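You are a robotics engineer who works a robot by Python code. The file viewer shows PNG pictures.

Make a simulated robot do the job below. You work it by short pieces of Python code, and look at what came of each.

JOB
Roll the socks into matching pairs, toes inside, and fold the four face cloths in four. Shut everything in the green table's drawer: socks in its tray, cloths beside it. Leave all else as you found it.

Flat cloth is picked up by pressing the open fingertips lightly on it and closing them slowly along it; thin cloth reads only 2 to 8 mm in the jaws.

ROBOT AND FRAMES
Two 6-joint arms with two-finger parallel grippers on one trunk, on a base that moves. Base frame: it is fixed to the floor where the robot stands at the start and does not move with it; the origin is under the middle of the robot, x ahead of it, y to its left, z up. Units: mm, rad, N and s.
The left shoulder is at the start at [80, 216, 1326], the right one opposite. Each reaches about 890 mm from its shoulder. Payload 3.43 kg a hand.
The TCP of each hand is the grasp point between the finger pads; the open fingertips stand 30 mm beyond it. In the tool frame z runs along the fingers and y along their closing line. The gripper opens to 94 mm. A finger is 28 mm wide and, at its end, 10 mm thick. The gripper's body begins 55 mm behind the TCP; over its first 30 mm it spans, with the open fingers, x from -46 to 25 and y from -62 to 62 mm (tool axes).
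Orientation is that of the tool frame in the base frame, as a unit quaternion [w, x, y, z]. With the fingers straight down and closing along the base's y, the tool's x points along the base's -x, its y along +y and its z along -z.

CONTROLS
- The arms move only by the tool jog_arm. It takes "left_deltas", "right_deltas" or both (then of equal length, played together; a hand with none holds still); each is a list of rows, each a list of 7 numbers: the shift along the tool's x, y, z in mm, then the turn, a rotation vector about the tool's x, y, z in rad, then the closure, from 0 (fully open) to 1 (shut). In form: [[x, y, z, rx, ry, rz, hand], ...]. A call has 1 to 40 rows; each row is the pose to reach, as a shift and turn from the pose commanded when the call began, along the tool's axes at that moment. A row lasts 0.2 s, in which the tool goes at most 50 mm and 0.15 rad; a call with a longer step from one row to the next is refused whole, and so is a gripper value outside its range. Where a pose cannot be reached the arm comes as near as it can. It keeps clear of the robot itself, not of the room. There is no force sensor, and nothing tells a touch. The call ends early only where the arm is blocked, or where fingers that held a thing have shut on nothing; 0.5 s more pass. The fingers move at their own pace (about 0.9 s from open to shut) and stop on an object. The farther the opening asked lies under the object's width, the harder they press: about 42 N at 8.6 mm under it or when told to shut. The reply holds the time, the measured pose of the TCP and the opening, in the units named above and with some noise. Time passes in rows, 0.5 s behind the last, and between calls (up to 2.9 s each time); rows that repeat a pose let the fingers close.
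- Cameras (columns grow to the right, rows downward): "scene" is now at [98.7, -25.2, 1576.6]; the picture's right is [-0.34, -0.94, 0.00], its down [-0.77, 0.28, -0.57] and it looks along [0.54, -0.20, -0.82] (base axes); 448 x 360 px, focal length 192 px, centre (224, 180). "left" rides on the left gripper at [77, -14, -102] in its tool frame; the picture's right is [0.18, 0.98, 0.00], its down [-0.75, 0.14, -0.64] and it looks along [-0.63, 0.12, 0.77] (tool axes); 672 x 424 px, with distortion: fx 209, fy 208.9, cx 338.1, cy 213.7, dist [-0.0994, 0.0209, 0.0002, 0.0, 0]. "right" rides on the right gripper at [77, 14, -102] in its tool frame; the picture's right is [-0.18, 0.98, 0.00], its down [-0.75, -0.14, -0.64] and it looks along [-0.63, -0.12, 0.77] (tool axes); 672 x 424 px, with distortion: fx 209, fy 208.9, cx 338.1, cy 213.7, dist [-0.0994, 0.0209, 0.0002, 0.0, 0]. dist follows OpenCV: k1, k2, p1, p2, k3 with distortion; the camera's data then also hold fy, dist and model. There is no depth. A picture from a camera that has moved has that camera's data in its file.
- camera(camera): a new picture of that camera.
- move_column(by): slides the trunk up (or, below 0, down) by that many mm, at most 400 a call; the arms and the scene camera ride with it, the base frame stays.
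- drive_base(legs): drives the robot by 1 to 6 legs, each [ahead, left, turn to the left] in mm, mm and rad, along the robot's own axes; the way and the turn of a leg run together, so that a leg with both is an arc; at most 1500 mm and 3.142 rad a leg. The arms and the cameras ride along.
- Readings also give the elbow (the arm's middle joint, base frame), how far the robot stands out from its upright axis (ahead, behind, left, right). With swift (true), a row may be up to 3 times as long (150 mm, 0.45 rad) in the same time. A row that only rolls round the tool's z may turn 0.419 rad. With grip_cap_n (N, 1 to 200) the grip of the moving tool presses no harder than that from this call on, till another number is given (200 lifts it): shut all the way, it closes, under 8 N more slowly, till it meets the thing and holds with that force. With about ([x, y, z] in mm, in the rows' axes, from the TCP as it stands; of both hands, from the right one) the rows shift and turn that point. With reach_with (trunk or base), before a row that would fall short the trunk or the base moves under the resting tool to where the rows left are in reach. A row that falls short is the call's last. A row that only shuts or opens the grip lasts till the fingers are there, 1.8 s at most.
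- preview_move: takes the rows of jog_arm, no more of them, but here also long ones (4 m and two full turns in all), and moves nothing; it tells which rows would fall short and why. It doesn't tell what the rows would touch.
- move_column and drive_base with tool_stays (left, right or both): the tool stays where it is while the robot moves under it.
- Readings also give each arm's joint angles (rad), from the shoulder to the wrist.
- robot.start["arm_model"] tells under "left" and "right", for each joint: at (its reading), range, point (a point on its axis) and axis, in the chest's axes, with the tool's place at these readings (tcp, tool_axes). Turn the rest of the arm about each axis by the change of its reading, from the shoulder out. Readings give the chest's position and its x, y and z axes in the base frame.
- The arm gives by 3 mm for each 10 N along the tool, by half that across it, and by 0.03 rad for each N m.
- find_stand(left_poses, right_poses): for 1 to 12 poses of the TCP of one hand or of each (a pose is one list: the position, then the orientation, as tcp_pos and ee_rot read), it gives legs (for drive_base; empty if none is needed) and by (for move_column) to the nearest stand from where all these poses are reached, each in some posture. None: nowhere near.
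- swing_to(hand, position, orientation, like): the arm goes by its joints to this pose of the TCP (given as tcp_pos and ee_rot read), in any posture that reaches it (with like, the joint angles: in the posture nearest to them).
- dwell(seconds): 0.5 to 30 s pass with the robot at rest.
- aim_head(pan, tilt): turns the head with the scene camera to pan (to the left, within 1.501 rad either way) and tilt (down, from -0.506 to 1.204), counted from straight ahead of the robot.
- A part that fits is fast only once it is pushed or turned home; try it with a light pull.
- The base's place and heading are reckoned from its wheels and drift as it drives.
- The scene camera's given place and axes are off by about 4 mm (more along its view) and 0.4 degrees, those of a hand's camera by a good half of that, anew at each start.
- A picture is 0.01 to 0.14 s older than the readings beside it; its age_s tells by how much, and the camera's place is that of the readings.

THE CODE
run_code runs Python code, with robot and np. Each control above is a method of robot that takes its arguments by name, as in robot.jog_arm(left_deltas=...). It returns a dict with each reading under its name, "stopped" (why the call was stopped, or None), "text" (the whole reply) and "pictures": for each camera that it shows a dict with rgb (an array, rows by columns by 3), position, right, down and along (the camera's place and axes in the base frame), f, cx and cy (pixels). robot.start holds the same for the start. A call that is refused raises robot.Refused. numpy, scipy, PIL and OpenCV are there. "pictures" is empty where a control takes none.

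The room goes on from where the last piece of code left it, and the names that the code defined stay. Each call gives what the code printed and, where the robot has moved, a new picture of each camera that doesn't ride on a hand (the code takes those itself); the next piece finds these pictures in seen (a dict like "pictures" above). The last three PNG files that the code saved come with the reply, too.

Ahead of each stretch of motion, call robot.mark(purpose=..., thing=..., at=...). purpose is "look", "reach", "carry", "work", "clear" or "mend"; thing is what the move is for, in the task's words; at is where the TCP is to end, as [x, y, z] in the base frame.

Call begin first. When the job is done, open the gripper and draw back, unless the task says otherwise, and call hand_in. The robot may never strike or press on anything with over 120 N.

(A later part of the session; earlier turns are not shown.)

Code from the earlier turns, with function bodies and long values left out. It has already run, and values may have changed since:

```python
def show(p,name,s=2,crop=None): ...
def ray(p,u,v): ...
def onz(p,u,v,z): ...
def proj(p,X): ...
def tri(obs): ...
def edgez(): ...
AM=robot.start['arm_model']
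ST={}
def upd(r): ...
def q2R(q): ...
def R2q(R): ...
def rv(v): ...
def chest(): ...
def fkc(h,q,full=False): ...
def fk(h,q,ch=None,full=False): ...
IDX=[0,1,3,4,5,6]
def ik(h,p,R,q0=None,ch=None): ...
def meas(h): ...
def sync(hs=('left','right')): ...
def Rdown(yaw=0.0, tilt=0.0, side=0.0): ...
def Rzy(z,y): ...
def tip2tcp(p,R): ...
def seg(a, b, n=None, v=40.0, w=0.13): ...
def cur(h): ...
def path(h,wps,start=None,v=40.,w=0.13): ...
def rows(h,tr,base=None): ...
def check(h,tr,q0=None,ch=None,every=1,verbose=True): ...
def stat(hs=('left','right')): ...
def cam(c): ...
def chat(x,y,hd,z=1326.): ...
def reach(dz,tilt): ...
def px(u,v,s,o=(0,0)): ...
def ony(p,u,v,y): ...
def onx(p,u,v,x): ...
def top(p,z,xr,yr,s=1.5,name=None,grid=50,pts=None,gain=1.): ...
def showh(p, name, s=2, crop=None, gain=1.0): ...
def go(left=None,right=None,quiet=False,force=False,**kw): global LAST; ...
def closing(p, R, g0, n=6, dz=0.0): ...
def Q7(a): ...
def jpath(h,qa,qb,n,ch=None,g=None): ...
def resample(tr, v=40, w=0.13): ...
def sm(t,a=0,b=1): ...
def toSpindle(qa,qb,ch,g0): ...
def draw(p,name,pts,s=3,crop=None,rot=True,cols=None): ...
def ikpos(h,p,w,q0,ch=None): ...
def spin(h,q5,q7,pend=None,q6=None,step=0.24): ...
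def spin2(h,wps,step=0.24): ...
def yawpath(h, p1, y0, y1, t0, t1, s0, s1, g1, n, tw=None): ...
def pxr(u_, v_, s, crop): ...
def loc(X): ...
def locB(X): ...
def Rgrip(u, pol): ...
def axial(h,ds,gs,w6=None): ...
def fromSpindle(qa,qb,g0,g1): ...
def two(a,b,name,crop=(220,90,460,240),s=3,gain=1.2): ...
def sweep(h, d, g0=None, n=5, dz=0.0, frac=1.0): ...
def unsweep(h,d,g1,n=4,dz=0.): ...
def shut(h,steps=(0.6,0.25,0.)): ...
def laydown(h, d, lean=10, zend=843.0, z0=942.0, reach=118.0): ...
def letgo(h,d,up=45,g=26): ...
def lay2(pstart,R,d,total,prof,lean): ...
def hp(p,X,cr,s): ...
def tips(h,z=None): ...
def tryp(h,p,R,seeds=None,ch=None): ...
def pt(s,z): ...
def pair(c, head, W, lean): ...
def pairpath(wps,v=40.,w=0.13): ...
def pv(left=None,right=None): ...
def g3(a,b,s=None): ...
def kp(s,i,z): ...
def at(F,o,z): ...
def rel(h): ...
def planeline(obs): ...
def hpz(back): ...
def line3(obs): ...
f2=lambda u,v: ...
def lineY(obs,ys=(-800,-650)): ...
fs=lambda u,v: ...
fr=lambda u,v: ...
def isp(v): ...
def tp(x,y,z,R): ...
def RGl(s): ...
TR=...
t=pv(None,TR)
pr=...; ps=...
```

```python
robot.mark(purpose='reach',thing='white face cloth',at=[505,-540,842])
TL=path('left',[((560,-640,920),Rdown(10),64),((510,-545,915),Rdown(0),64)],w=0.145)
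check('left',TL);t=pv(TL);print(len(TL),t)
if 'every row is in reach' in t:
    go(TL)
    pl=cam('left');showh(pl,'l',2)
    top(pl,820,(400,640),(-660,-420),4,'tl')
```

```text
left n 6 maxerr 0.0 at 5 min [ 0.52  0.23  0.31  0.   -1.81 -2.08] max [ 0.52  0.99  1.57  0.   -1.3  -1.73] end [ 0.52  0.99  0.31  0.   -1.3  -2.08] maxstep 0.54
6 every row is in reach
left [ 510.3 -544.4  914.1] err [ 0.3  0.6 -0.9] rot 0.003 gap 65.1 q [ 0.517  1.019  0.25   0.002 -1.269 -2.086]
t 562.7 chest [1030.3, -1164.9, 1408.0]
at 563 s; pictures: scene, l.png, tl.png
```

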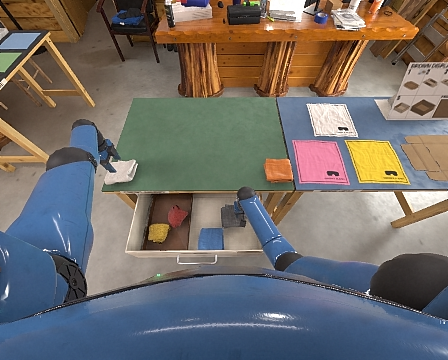

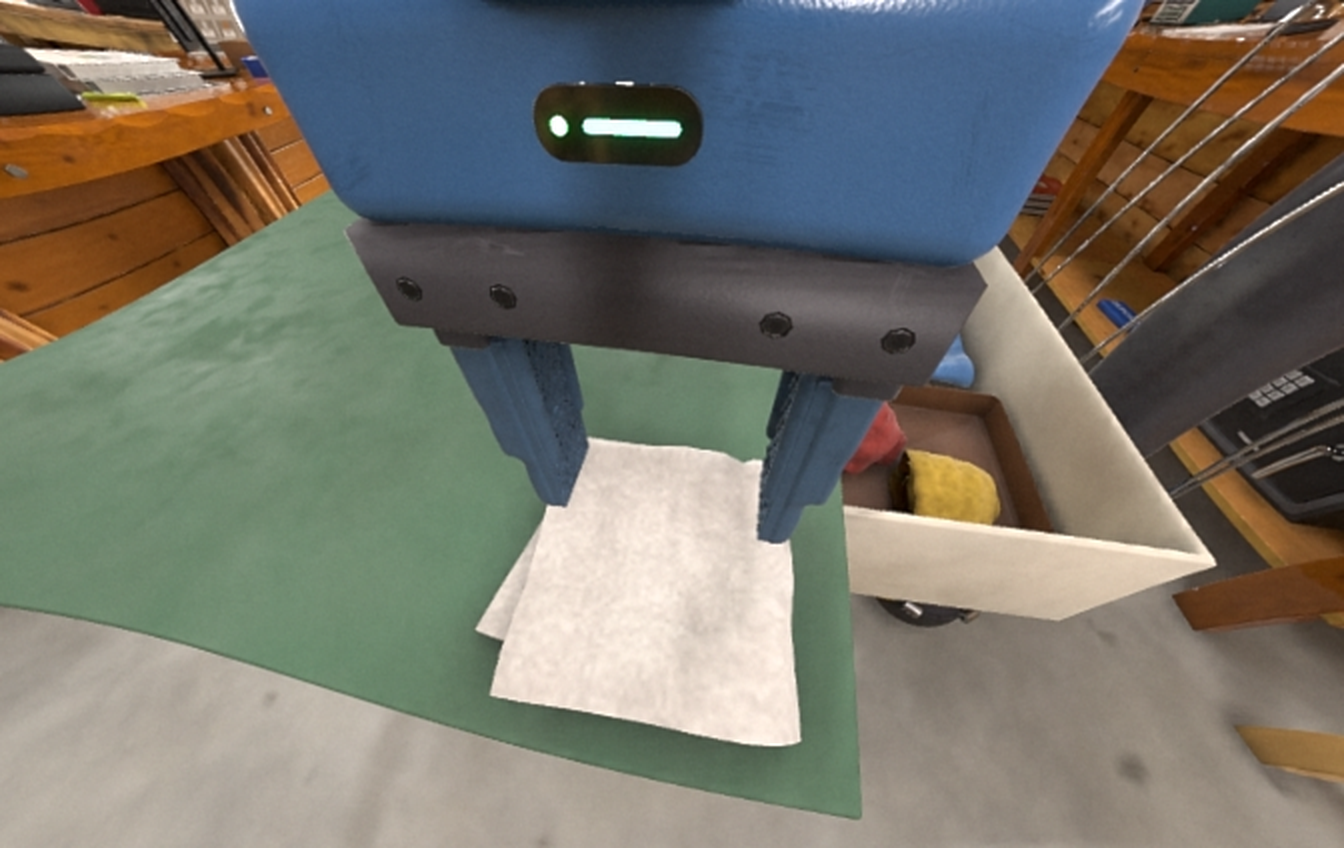

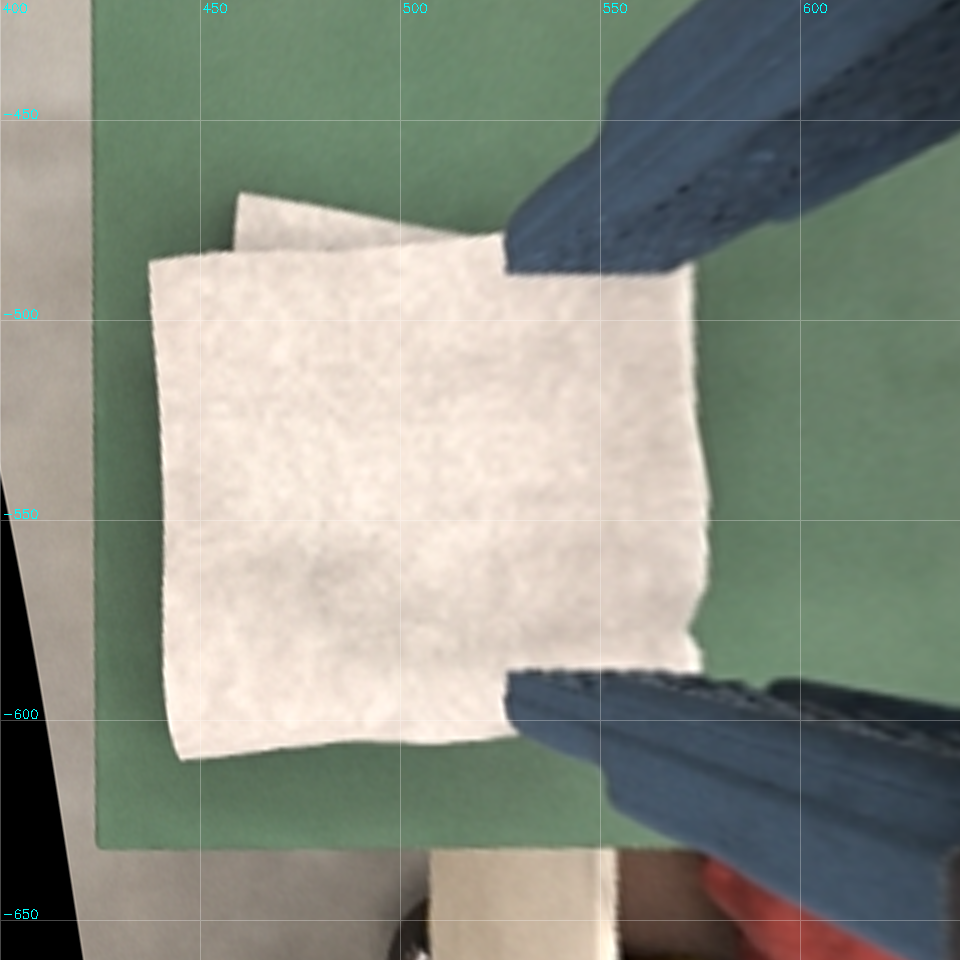

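```python
ps=cam('scene');show(ps,'s',16,(95,150,150,195))
showh(pl,'l',5,(250,30,450,220),gain=0.9)
for p,R in [((508,-540,842),Rdown(0)),((508,-540,842),Rdown(0,-8,0)),((508,-540,842),Rdown(0,-8,8)),((448,-495,836),Rdown(0)),((448,-495,836),Rdown(90,15,10))]:
    q,e=ik('left',np.array(p,float),R,np.array(ST['left_joint angles'],float),None);print(p,round(e,1),q[IDX].round(2))
print({k:v for k,v in ST.items() if 'stand' in k or 'elbow' in k or 'column' in k or 'trunk' in k})
```

```text
(508, -540, 842) 28.7 [ 0.52  0.93  0.22  0.   -1.06 -2.08]
(508, -540, 842) 20.9 [ 0.48  0.92  0.22 -0.14 -1.01 -1.98]
(508, -540, 842) 5.4 [ 0.5   0.91  0.22 -0.07 -0.92 -2.02]
(448, -495, 836) 78.0 [ 0.56  0.95  0.22  0.   -0.93 -2.13]
(448, -495, 836) 43.5 [ 0.56  0.91  0.22 -0.01 -0.7  -0.57]
{'left_elbow': [654.0, -800.0, 1250.0], 'right_elbow': [1221.0, -1019.0, 1051.0], 'trunk travel left (down, up)': [-739.0, 101.0], 'stands out': [670.0, 380.0, 630.0, 350.0]}
at 563 s; pictures: s.png, l.png
```

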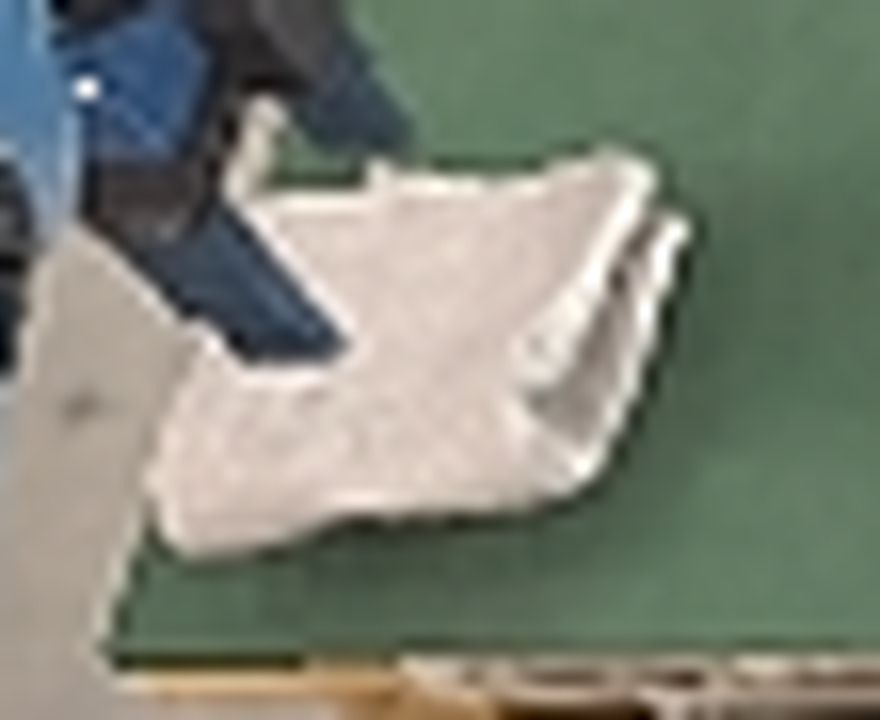

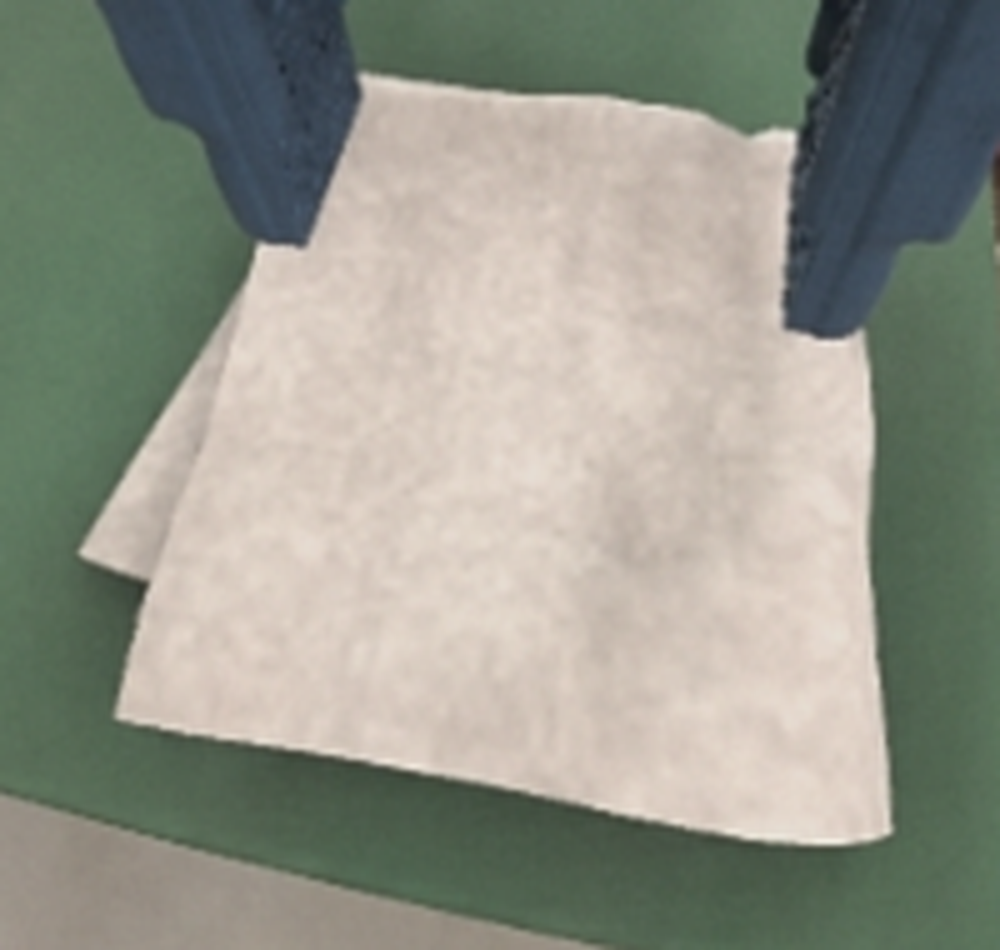

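```python
print({k:v for k,v in ST.items() if 'chest' in k or 'base' in k})
print(np.array(AM['left']['range'])[IDX])
```

```text
{'chest position': [1030.3, -1164.9, 1408.0], 'chest axes': [[0.0031, 1.0, -0.0007], [-1.0, 0.0031, -0.0002], [-0.0002, 0.0007, 1.0]]}
[[-1.867  1.867]
 [-1.152  2.164]
 [ 0.035  2.566]
 [-2.862  2.862]
 [-2.007  2.007]
 [-3.002  3.002]]
at 563 s; pictures: none, as the robot has not moved
```

```python
c0,C0=chest()
qL=np.array(ST['left_joint angles'],float);qR=np.array(ST['right_joint angles'],float)
qL0=qL.copy();qL0[IDX]=[0.3,0.5,1.0,0,-1.5,-1.8]
poses={'Wcorner':('left',(438,-510,834),Rdown(0,-8,0)),'Wcornerv':('left',(438,-510,834),Rdown(0)),'Wc':('left',(515,-540,842),Rdown(0)),'Wmid':('left',(720,-700,880),Rdown(45)),'Wmid2':('left',(900,-725,860),Rdown(90)),'Wend':('left',(925,-706,652),Rdown(90)),
 'O':('right',(1300,-535,842),Rdown(90)),'Omid':('right',(1180,-730,880),Rdown(90)),'Omid2':('right',(1115,-825,800),Rdown(90,-8)),'Oend':('right',(1115,-840,652),Rdown(90,-10)),'Grey':('right',(1075,-706,650),Rdown(90))}
for dx,dz in [(0,-100),(-80,-60),(-100,-80),(-130,-60),(-150,-40),(-180,0)]:
    ch=(c0+np.array([dx,0,dz]),C0);out=[]
    for n,(h,p,R) in poses.items():
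        q,e=ik(h,np.array(p,float),R,qL0 if h=='left' else qR,ch);out.append('%s %.0f/%.2f/%.2f'%(n,e,q[IDX][2],q[IDX][4]))
    print(dx,dz,' | '.join(out))
```

```text
0 -100 Wcorner 30/0.22/-1.12 | Wcornerv 40/0.22/-1.17 | Wc 0/0.56/-1.47 | Wmid 16/1.93/-2.01 | Wmid2 8/1.97/-2.01 | Wend 0/1.23/-1.38 | O 0/1.15/-1.74 | Omid 20/2.05/-2.01 | Omid2 0/1.96/-2.00 | Oend 0/1.49/-1.56 | Grey 0/1.12/-1.34
-80 -60 Wcorner 17/0.22/-1.11 | Wcornerv 24/0.22/-1.15 | Wc 0/0.75/-1.50 | Wmid 0/1.86/-1.98 | Wmid2 0/1.78/-1.91 | Wend 0/0.87/-1.17 | O 0/0.92/-1.58 | Omid 0/1.96/-2.00 | Omid2 0/1.92/-1.88 | Oend 0/1.39/-1.44 | Grey 0/1.03/-1.22
-100 -80 Wcorner 5/0.22/-1.18 | Wcornerv 12/0.22/-1.22 | Wc 0/0.90/-1.60 | Wmid 7/1.92/-2.01 | Wmid2 0/1.80/-1.97 | Wend 0/0.94/-1.25 | O 0/0.96/-1.63 | Omid 9/2.01/-2.01 | Omid2 0/1.98/-1.95 | Oend 0/1.48/-1.51 | Grey 0/1.15/-1.30
-130 -60 Wcorner 4/0.22/-1.16 | Wcornerv 10/0.22/-1.19 | Wc 0/0.90/-1.56 | Wmid 0/1.86/-1.98 | Wmid2 0/1.70/-1.89 | Wend 0/0.69/-1.11 | O 0/0.81/-1.53 | Omid 0/1.94/-1.99 | Omid2 0/1.93/-1.88 | Oend 0/1.40/-1.44 | Grey 0/1.06/-1.23
-150 -40 Wcorner 6/0.22/-1.12 | Wcornerv 12/0.22/-1.15 | Wc 0/0.86/-1.51 | Wmid 0/1.81/-1.92 | Wmid2 0/1.61/-1.82 | Wend 3/0.22/-0.84 | O 0/0.63/-1.41 | Omid 0/1.88/-1.93 | Omid2 0/1.86/-1.82 | Oend 0/1.30/-1.37 | Grey 0/0.95/-1.15
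-180 0 Wcorner 16/0.22/-1.04 | Wcornerv 20/0.22/-1.07 | Wc 0/0.70/-1.37 | Wmid 0/1.68/-1.79 | Wmid2 0/1.43/-1.68 | Wend 38/0.22/-0.71 | O 11/0.22/-1.10 | Omid 0/1.75/-1.80 | Omid2 0/1.72/-1.69 | Oend 0/1.07/-1.22 | Grey 0/0.61/-0.93
at 563 s; pictures: none, as the robot has not moved
```

```python
poses['Wmid']=('left',(700,-690,870),Rdown(45));poses['Omid']=('right',(1200,-720,865),Rdown(90));poses['Wcorner']=('left',(438,-510,835),Rdown(0,-8,0))
for dx,dz in [(-130,-80),(-140,-80),(-150,-80),(-140,-90)]:
    ch=(c0+np.array([dx,0,dz]),C0);out=[]
    for n,(h,p,R) in poses.items():
        q,e=ik(h,np.array(p,float),R,qL0 if h=='left' else qR,ch);out.append('%s %.0f/%.2f/%.2f'%(n,e,q[IDX][2],q[IDX][4]))
    print(dx,dz,' | '.join(out))
show(ps,'s',2.5)
```

```text
-130 -80 Wcorner 0/0.45/-1.32 | Wcornerv 4/0.22/-1.24 | Wc 0/0.97/-1.63 | Wmid 0/1.85/-2.00 | Wmid2 0/1.75/-1.95 | Wend 0/0.85/-1.21 | O 0/0.90/-1.60 | Omid 0/1.91/-2.00 | Omid2 0/1.98/-1.95 | Oend 0/1.49/-1.51 | Grey 0/1.17/-1.31
-140 -80 Wcorner 0/0.52/-1.36 | Wcornerv 1/0.22/-1.25 | Wc 0/0.99/-1.64 | Wmid 0/1.85/-2.00 | Wmid2 0/1.73/-1.95 | Wend 0/0.81/-1.20 | O 0/0.87/-1.59 | Omid 0/1.90/-2.00 | Omid2 0/1.98/-1.95 | Oend 0/1.49/-1.51 | Grey 0/1.17/-1.31
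-150 -80 Wcorner 0/0.57/-1.39 | Wcornerv 0/0.37/-1.33 | Wc 0/1.01/-1.65 | Wmid 0/1.85/-2.00 | Wmid2 0/1.71/-1.94 | Wend 0/0.77/-1.18 | O 0/0.84/-1.57 | Omid 0/1.89/-2.00 | Omid2 0/1.98/-1.95 | Oend 0/1.49/-1.51 | Grey 0/1.18/-1.31
-140 -90 Wcorner 0/0.59/-1.41 | Wcornerv 0/0.40/-1.36 | Wc 0/1.03/-1.67 | Wmid 5/1.88/-2.01 | Wmid2 0/1.75/-1.98 | Wend 0/0.88/-1.25 | O 0/0.91/-1.62 | Omid 4/1.93/-2.01 | Omid2 0/2.01/-1.98 | Oend 0/1.53/-1.54 | Grey 0/1.22/-1.34
at 563 s; pictures: s.png
```

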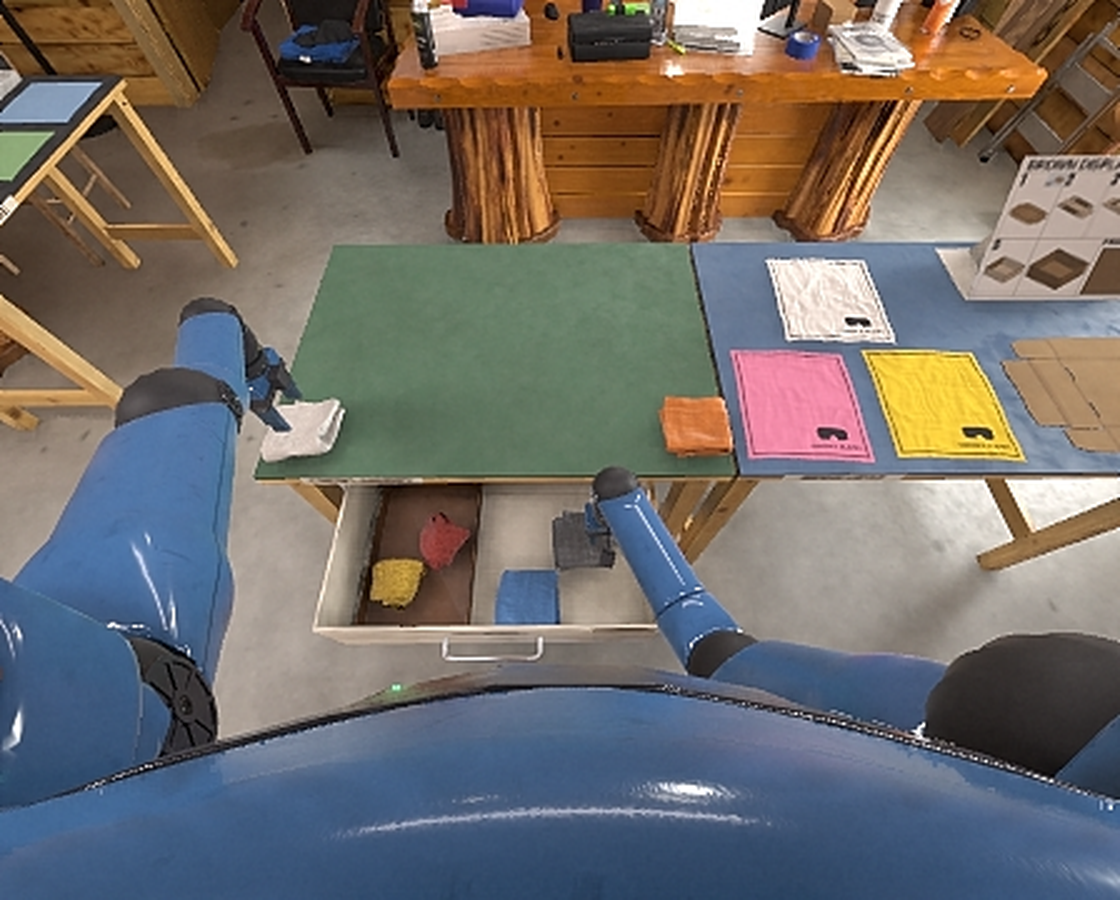

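```python
robot.mark(purpose='reach',thing='white face cloth',at=[438,-510,835])
r=upd(robot.drive_base(legs=[[0,145,0]]));print(r['text'])
r=upd(robot.dwell(seconds=0.5));sync();stat()
pr=cam('right');pl=cam('left');showh(pr,'r',2,gain=1.3);showh(pl,'l',2)
```

```text
time: 564.4
left_tcp_pos: [371.1, -543.9, 916.2]
left_ee_rot: [-0.002, 0.0, 1.0, 0.001]
left_finger_gap: 65.1
left_joint angles: [0.515, 1.021, 0.0, 0.244, 0.002, -1.265, -2.084]
left_elbow: [512.0, -799.0, 1251.0]
right_tcp_pos: [985.6, -735.0, 739.1]
right_ee_rot: [-0.016, 0.718, -0.696, 0.016]
right_finger_gap: 55.5
right_joint angles: [-0.36, 0.099, 0.0, 1.248, -0.047, -1.363, 0.335]
right_elbow: [1079.0, -1018.0, 1051.0]
trunk travel left (down, up): [-740.0, 100.0]
robot x, y, heading: [889.6, -1167.6, 1.571]
stands out: [670.0, 380.0, 620.0, 380.0]
chest position: [892.4, -1165.1, 1408.0]
chest axes: [[0.0026, 1.0, -0.0002], [-1.0, 0.0026, 0.0032], [0.0033, 0.0002, 1.0]]
head pan, tilt: [0.0, 1.052]
left [ 368.7 -544.1  914.8] err [0. 0. 0.] rot 0.000 gap 65.1 q [ 0.517  1.021  0.244  0.002 -1.264 -2.084]
right [ 983.8 -734.9  739.4] err [0. 0. 0.] rot 0.000 gap 55.5 q [-0.36   0.099  1.248 -0.049 -1.363  0.335]
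t 564.9 chest [889.2, -1165.0, 1408.0]
at 565 s; pictures: scene, r.png, l.png
```

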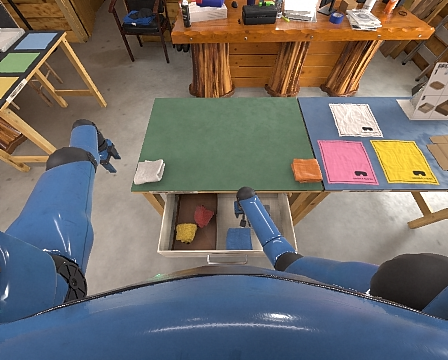

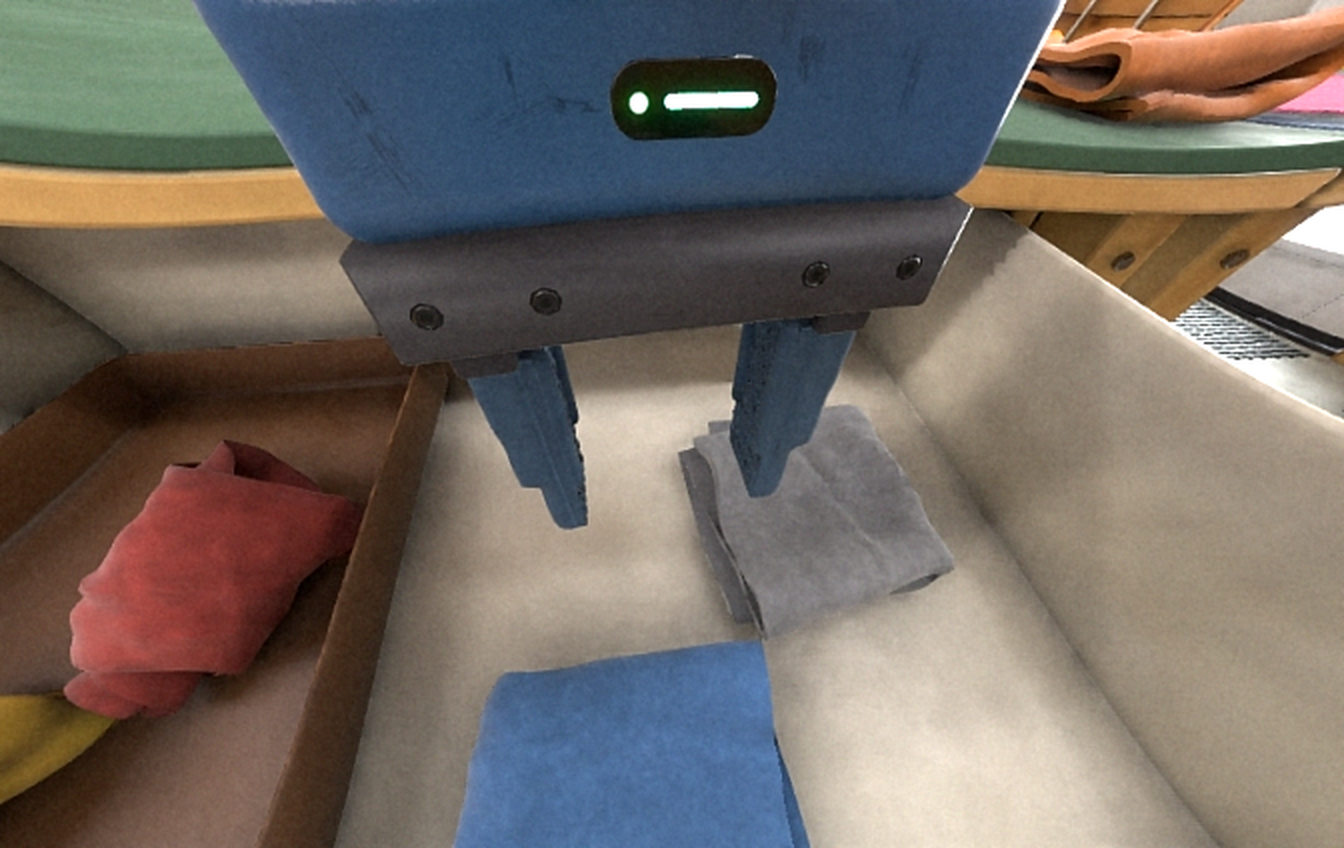

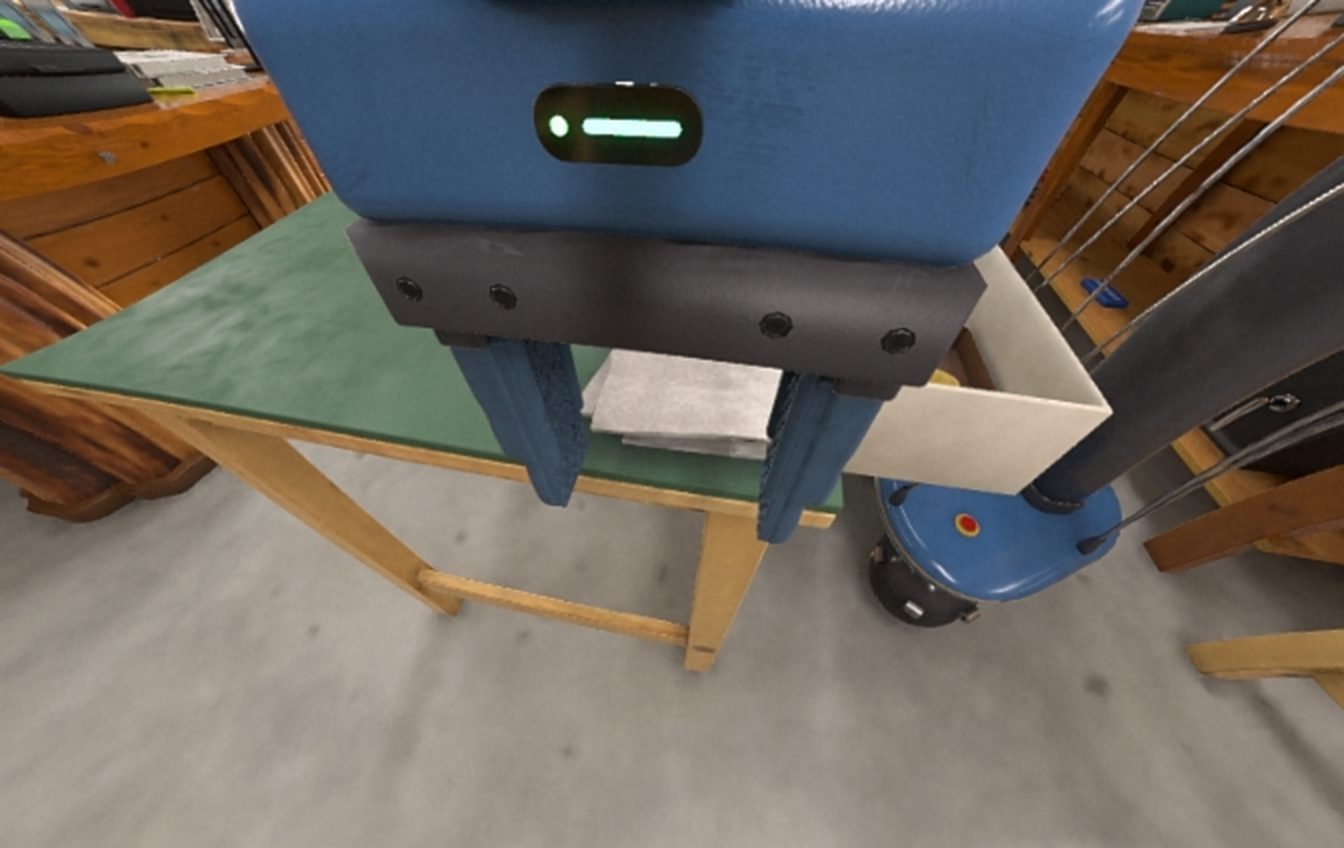

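```python
showh(pr,'r',7,(185,90,345,230),gain=1.7);showh(pl,'l',10,(275,180,395,260),gain=1.1)
top(pr,620,(960,1200),(-810,-600),4,'tr',gain=1.6)
prG=pr;plW=pl
```

```text
at 565 s; pictures: r.png, l.png, tr.png
```

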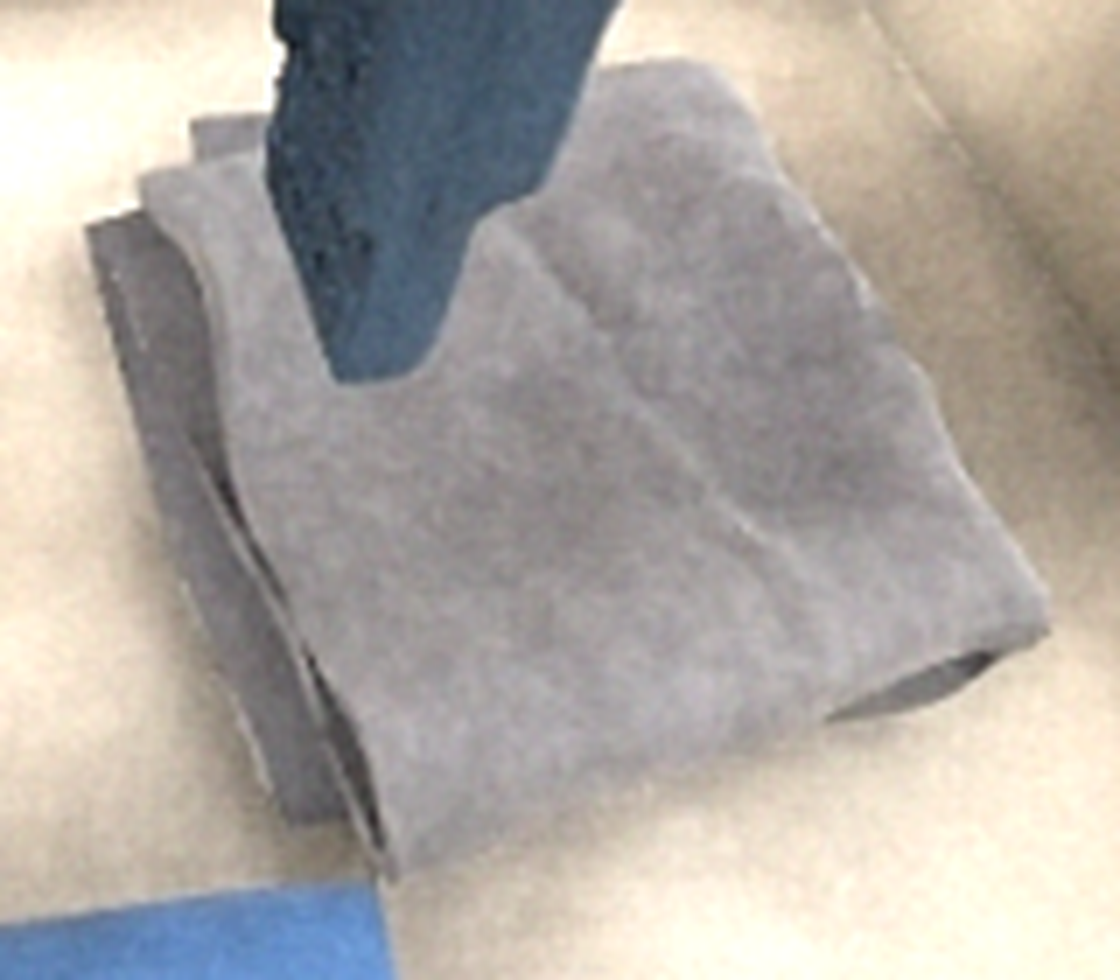

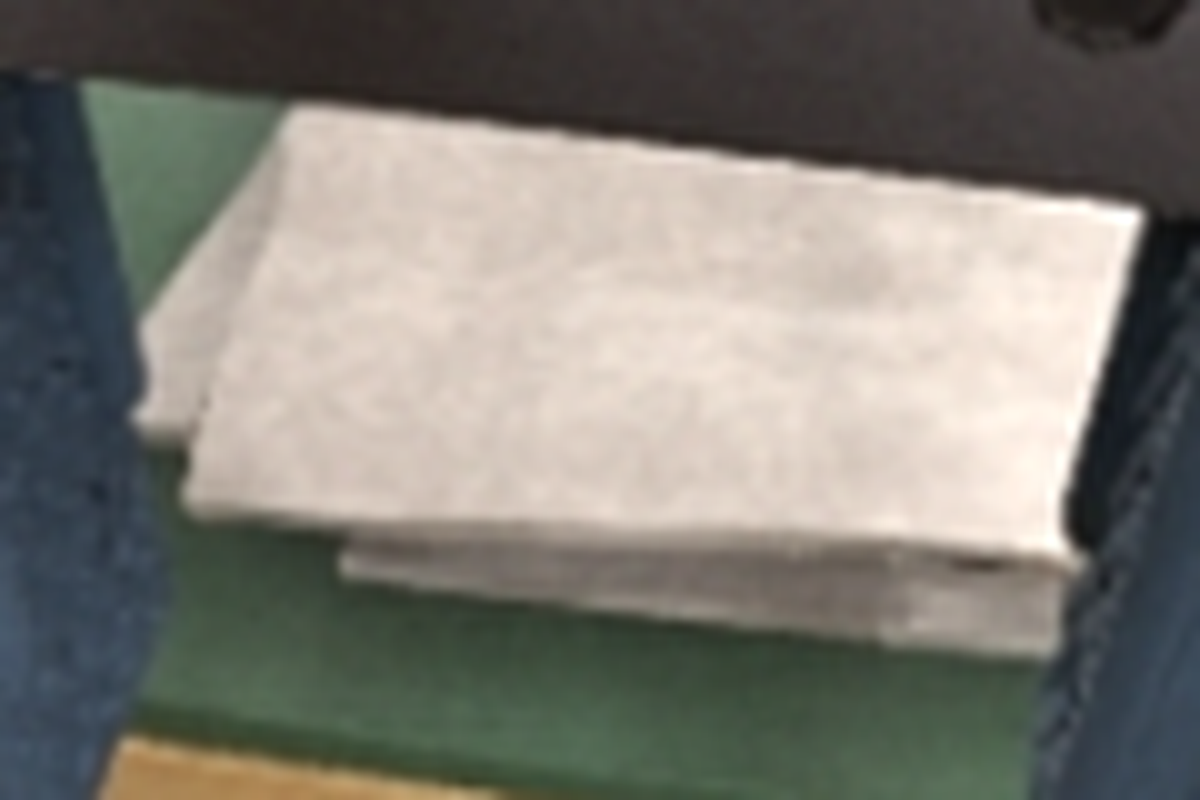

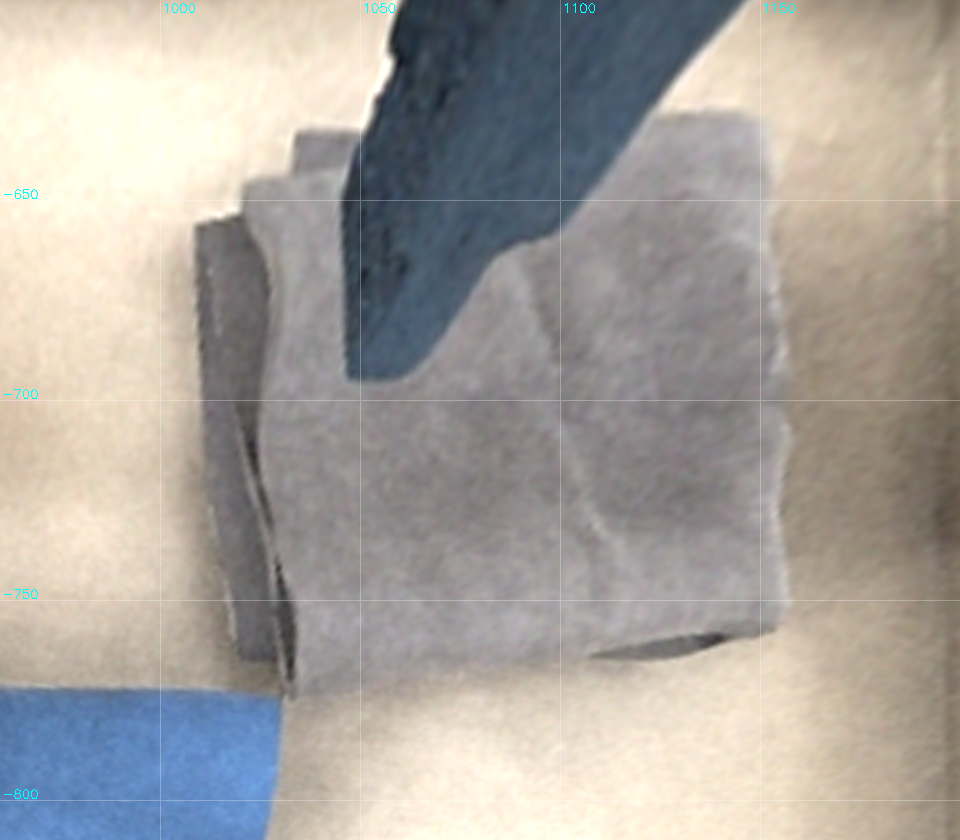

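```python
r=upd(robot.move_column(by=-70,tool_stays='right'));print(r['stopped']);sync();stat()
pl=cam('left');showh(pl,'l',2);showh(pl,'l2',8,(260,150,420,260),gain=1.1)
```

```text
None
left [ 368.1 -543.6  844.7] err [0. 0. 0.] rot 0.000 gap 65.1 q [ 0.515  1.026  0.236  0.002 -1.26  -2.084]
right [ 983.1 -734.7  739.7] err [0. 0. 0.] rot 0.000 gap 55.5 q [-0.36   0.052  1.531 -0.047 -1.599  0.325]
t 566.5 chest [887.9, -1164.9, 1337.7]
at 567 s; pictures: scene, l.png, l2.png
```

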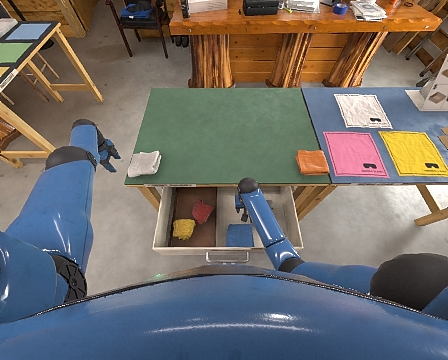

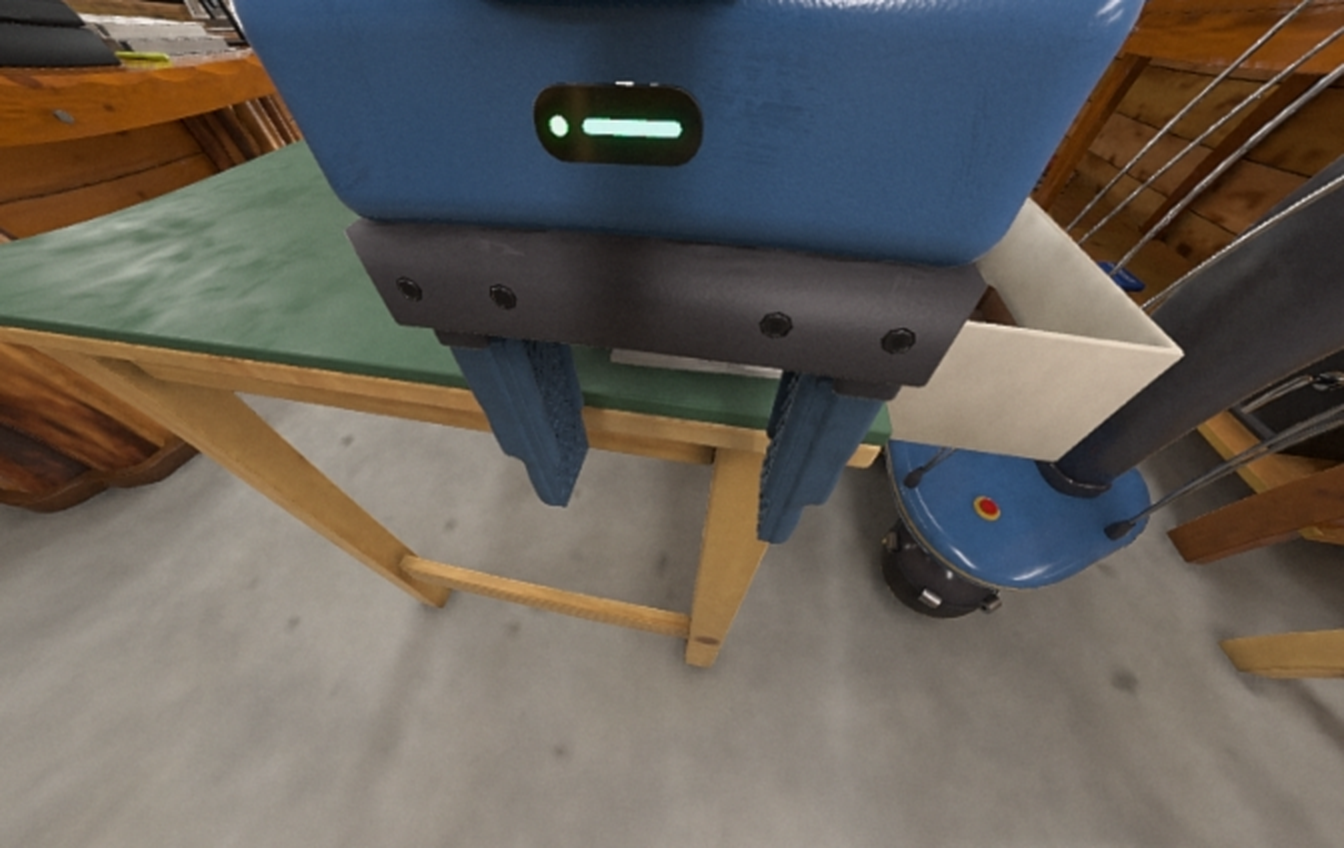

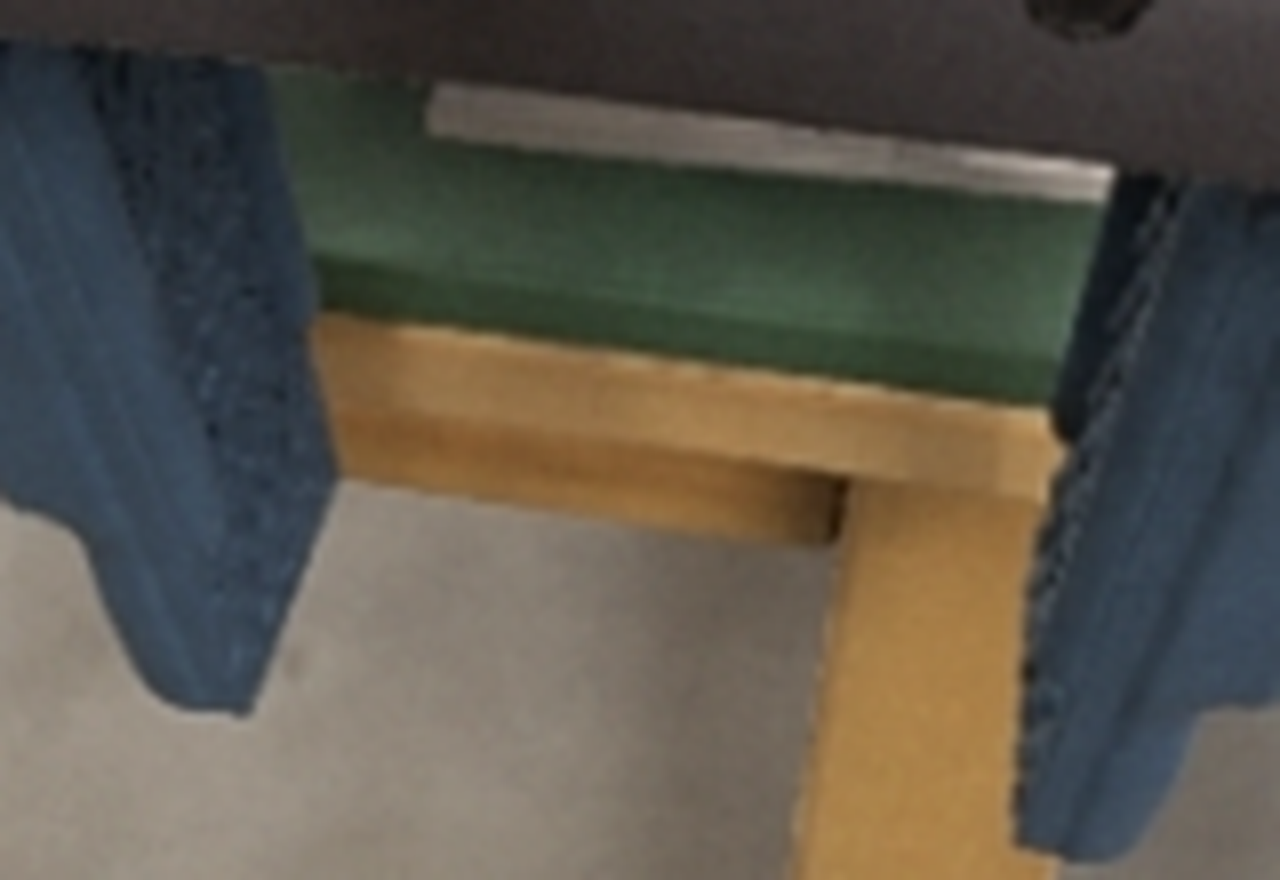

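```python
def tri2(rays):
    A=np.zeros((3,3));b=np.zeros(3)
    for o,d in rays:
        d=np.array(d,float)/np.linalg.norm(d);M=np.eye(3)-np.outer(d,d);A+=M;b+=M@o
    X=np.linalg.solve(A,b);return X.round(1),[round(float(np.linalg.norm(np.cross(X-o,d/np.linalg.norm(d)))),1) for o,d in rays]
o1=np.array([433.3,-558.4,1016.1]);cr=(275,180,395,260)
print('top corner',tri2([(o1,np.array([437.3,-485,820])-o1),ray(plW,*pxr(186,497,10,cr))]))
print('2nd corner',tri2([(o1,np.array([460,-468,820])-o1),ray(plW,*pxr(132,415,10,cr))]))
print('crease left',tri2([(o1,np.array([445,-610,820])-o1),ray(plW,*pxr(1085,565,10,cr))]))
print('low corner',tri([(plW,*pxr(342,575,10,cr)),(pl,*pxr(426,130,8,(260,150,420,260)))]))
o,d=ray(plW,*pxr(342,575,10,cr));print(o+d*(804-o[2])/d[2])
ps=cam('scene');show(ps,'s',16,(118,140,173,185));top(ps,815,(400,640),(-660,-420),4,'ts')
top(plW,812,(400,640),(-660,-420),4,'tl')
```

```text
top corner (array([ 437.2, -486. ,  822.7]), [0.0, 0.0])
2nd corner (array([ 461.3, -465.9,  808.2]), [3.0, 3.0])
crease left (array([ 443.2, -598.7,  830.6]), [8.3, 8.3])
low corner (array([ 444. , -501.2,  802. ]), [0.5, 0.5])
[ 442.719 -502.168  804.   ]
at 567 s; pictures: s.png, ts.png, tl.png
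```

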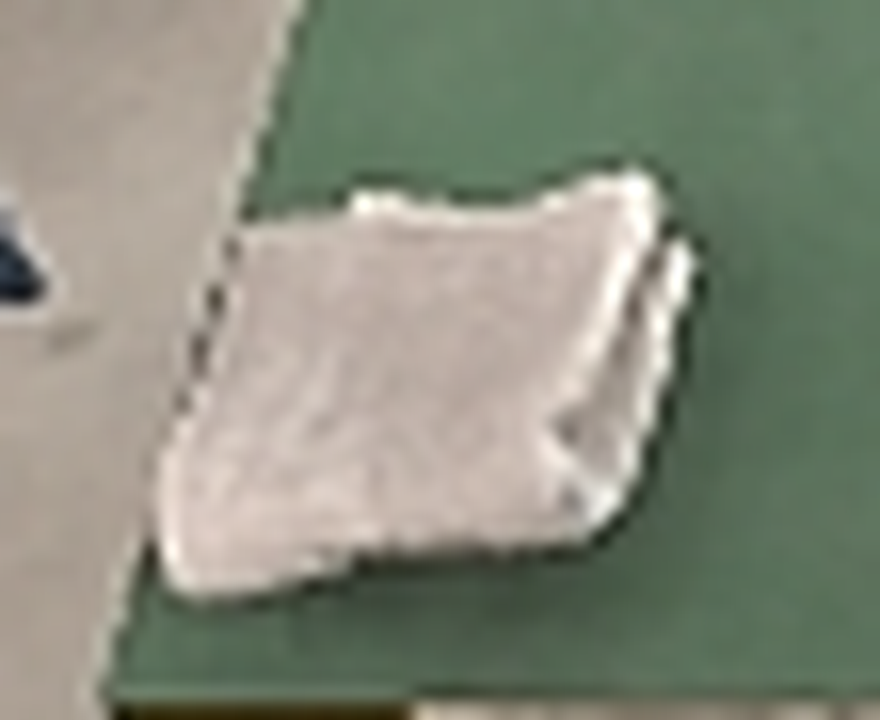

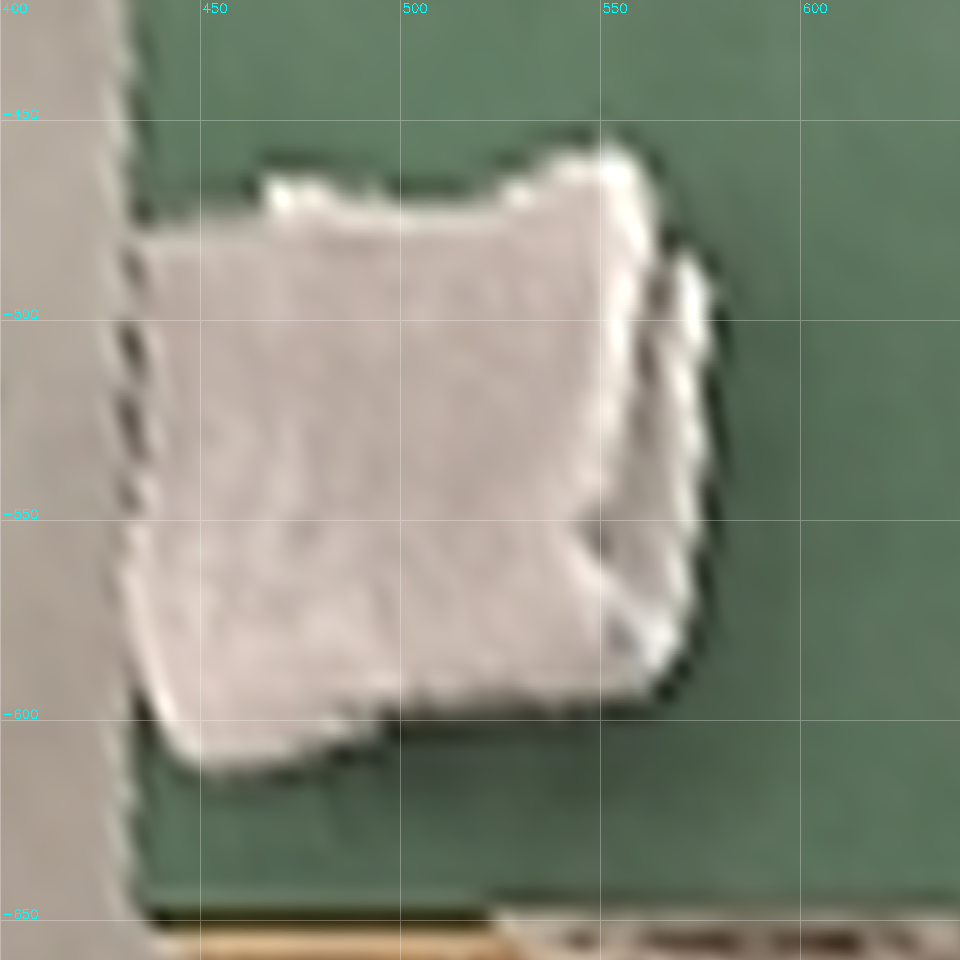

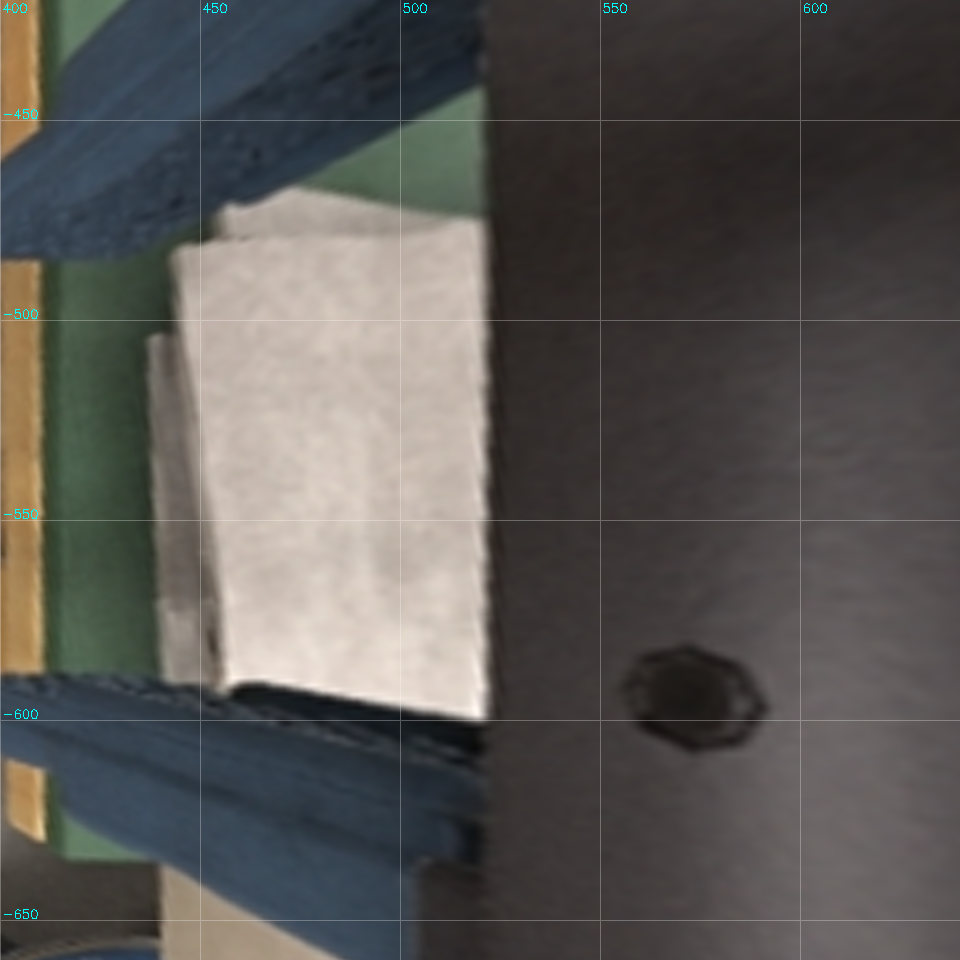

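```python
RW=Rdown(1)
TL=path('left',[((395,-546,872),RW,64,1),((435,-548,888),RW,64,1),((478,-549,890),RW,64,1),((500,-549,875),RW,64,1),((503,-549,853),RW,64,1),((503,-549,843),RW,64,1),((503,-549,839),RW,64,1),(None,None,64,1),(None,None,48,1),(None,None,32,1),(None,None,0,1),(None,None,0,1)],w=0.145)
check('left',TL);t=pv(TL);print(len(TL),t)
if 'every row is in reach' in t:
    robot.mark(purpose='reach',thing='white face cloth',at=[503,-549,839])
    go(TL)
    pl=cam('left');showh(pl,'l',2);ps=cam('scene');show(ps,'s',12,(105,130,185,195))
```

```text
left n 12 maxerr 0.0 at 0 min [ 0.31  0.63  0.75 -0.   -1.75 -2.03] max [ 0.48  0.81  1.1  -0.   -1.57 -1.86] end [ 0.31  0.63  0.99 -0.   -1.62 -1.86] maxstep 0.22
12 every row is in reach
left [ 503.6 -548.1  844.4] err [0.6 0.9 5.4] rot 0.007 gap 17.7 q [ 0.307  0.63   1.    -0.003 -1.625 -1.857]
t 571.8 chest [888.9, -1166.3, 1338.3]
at 572 s; pictures: scene, l.png, s.png
```

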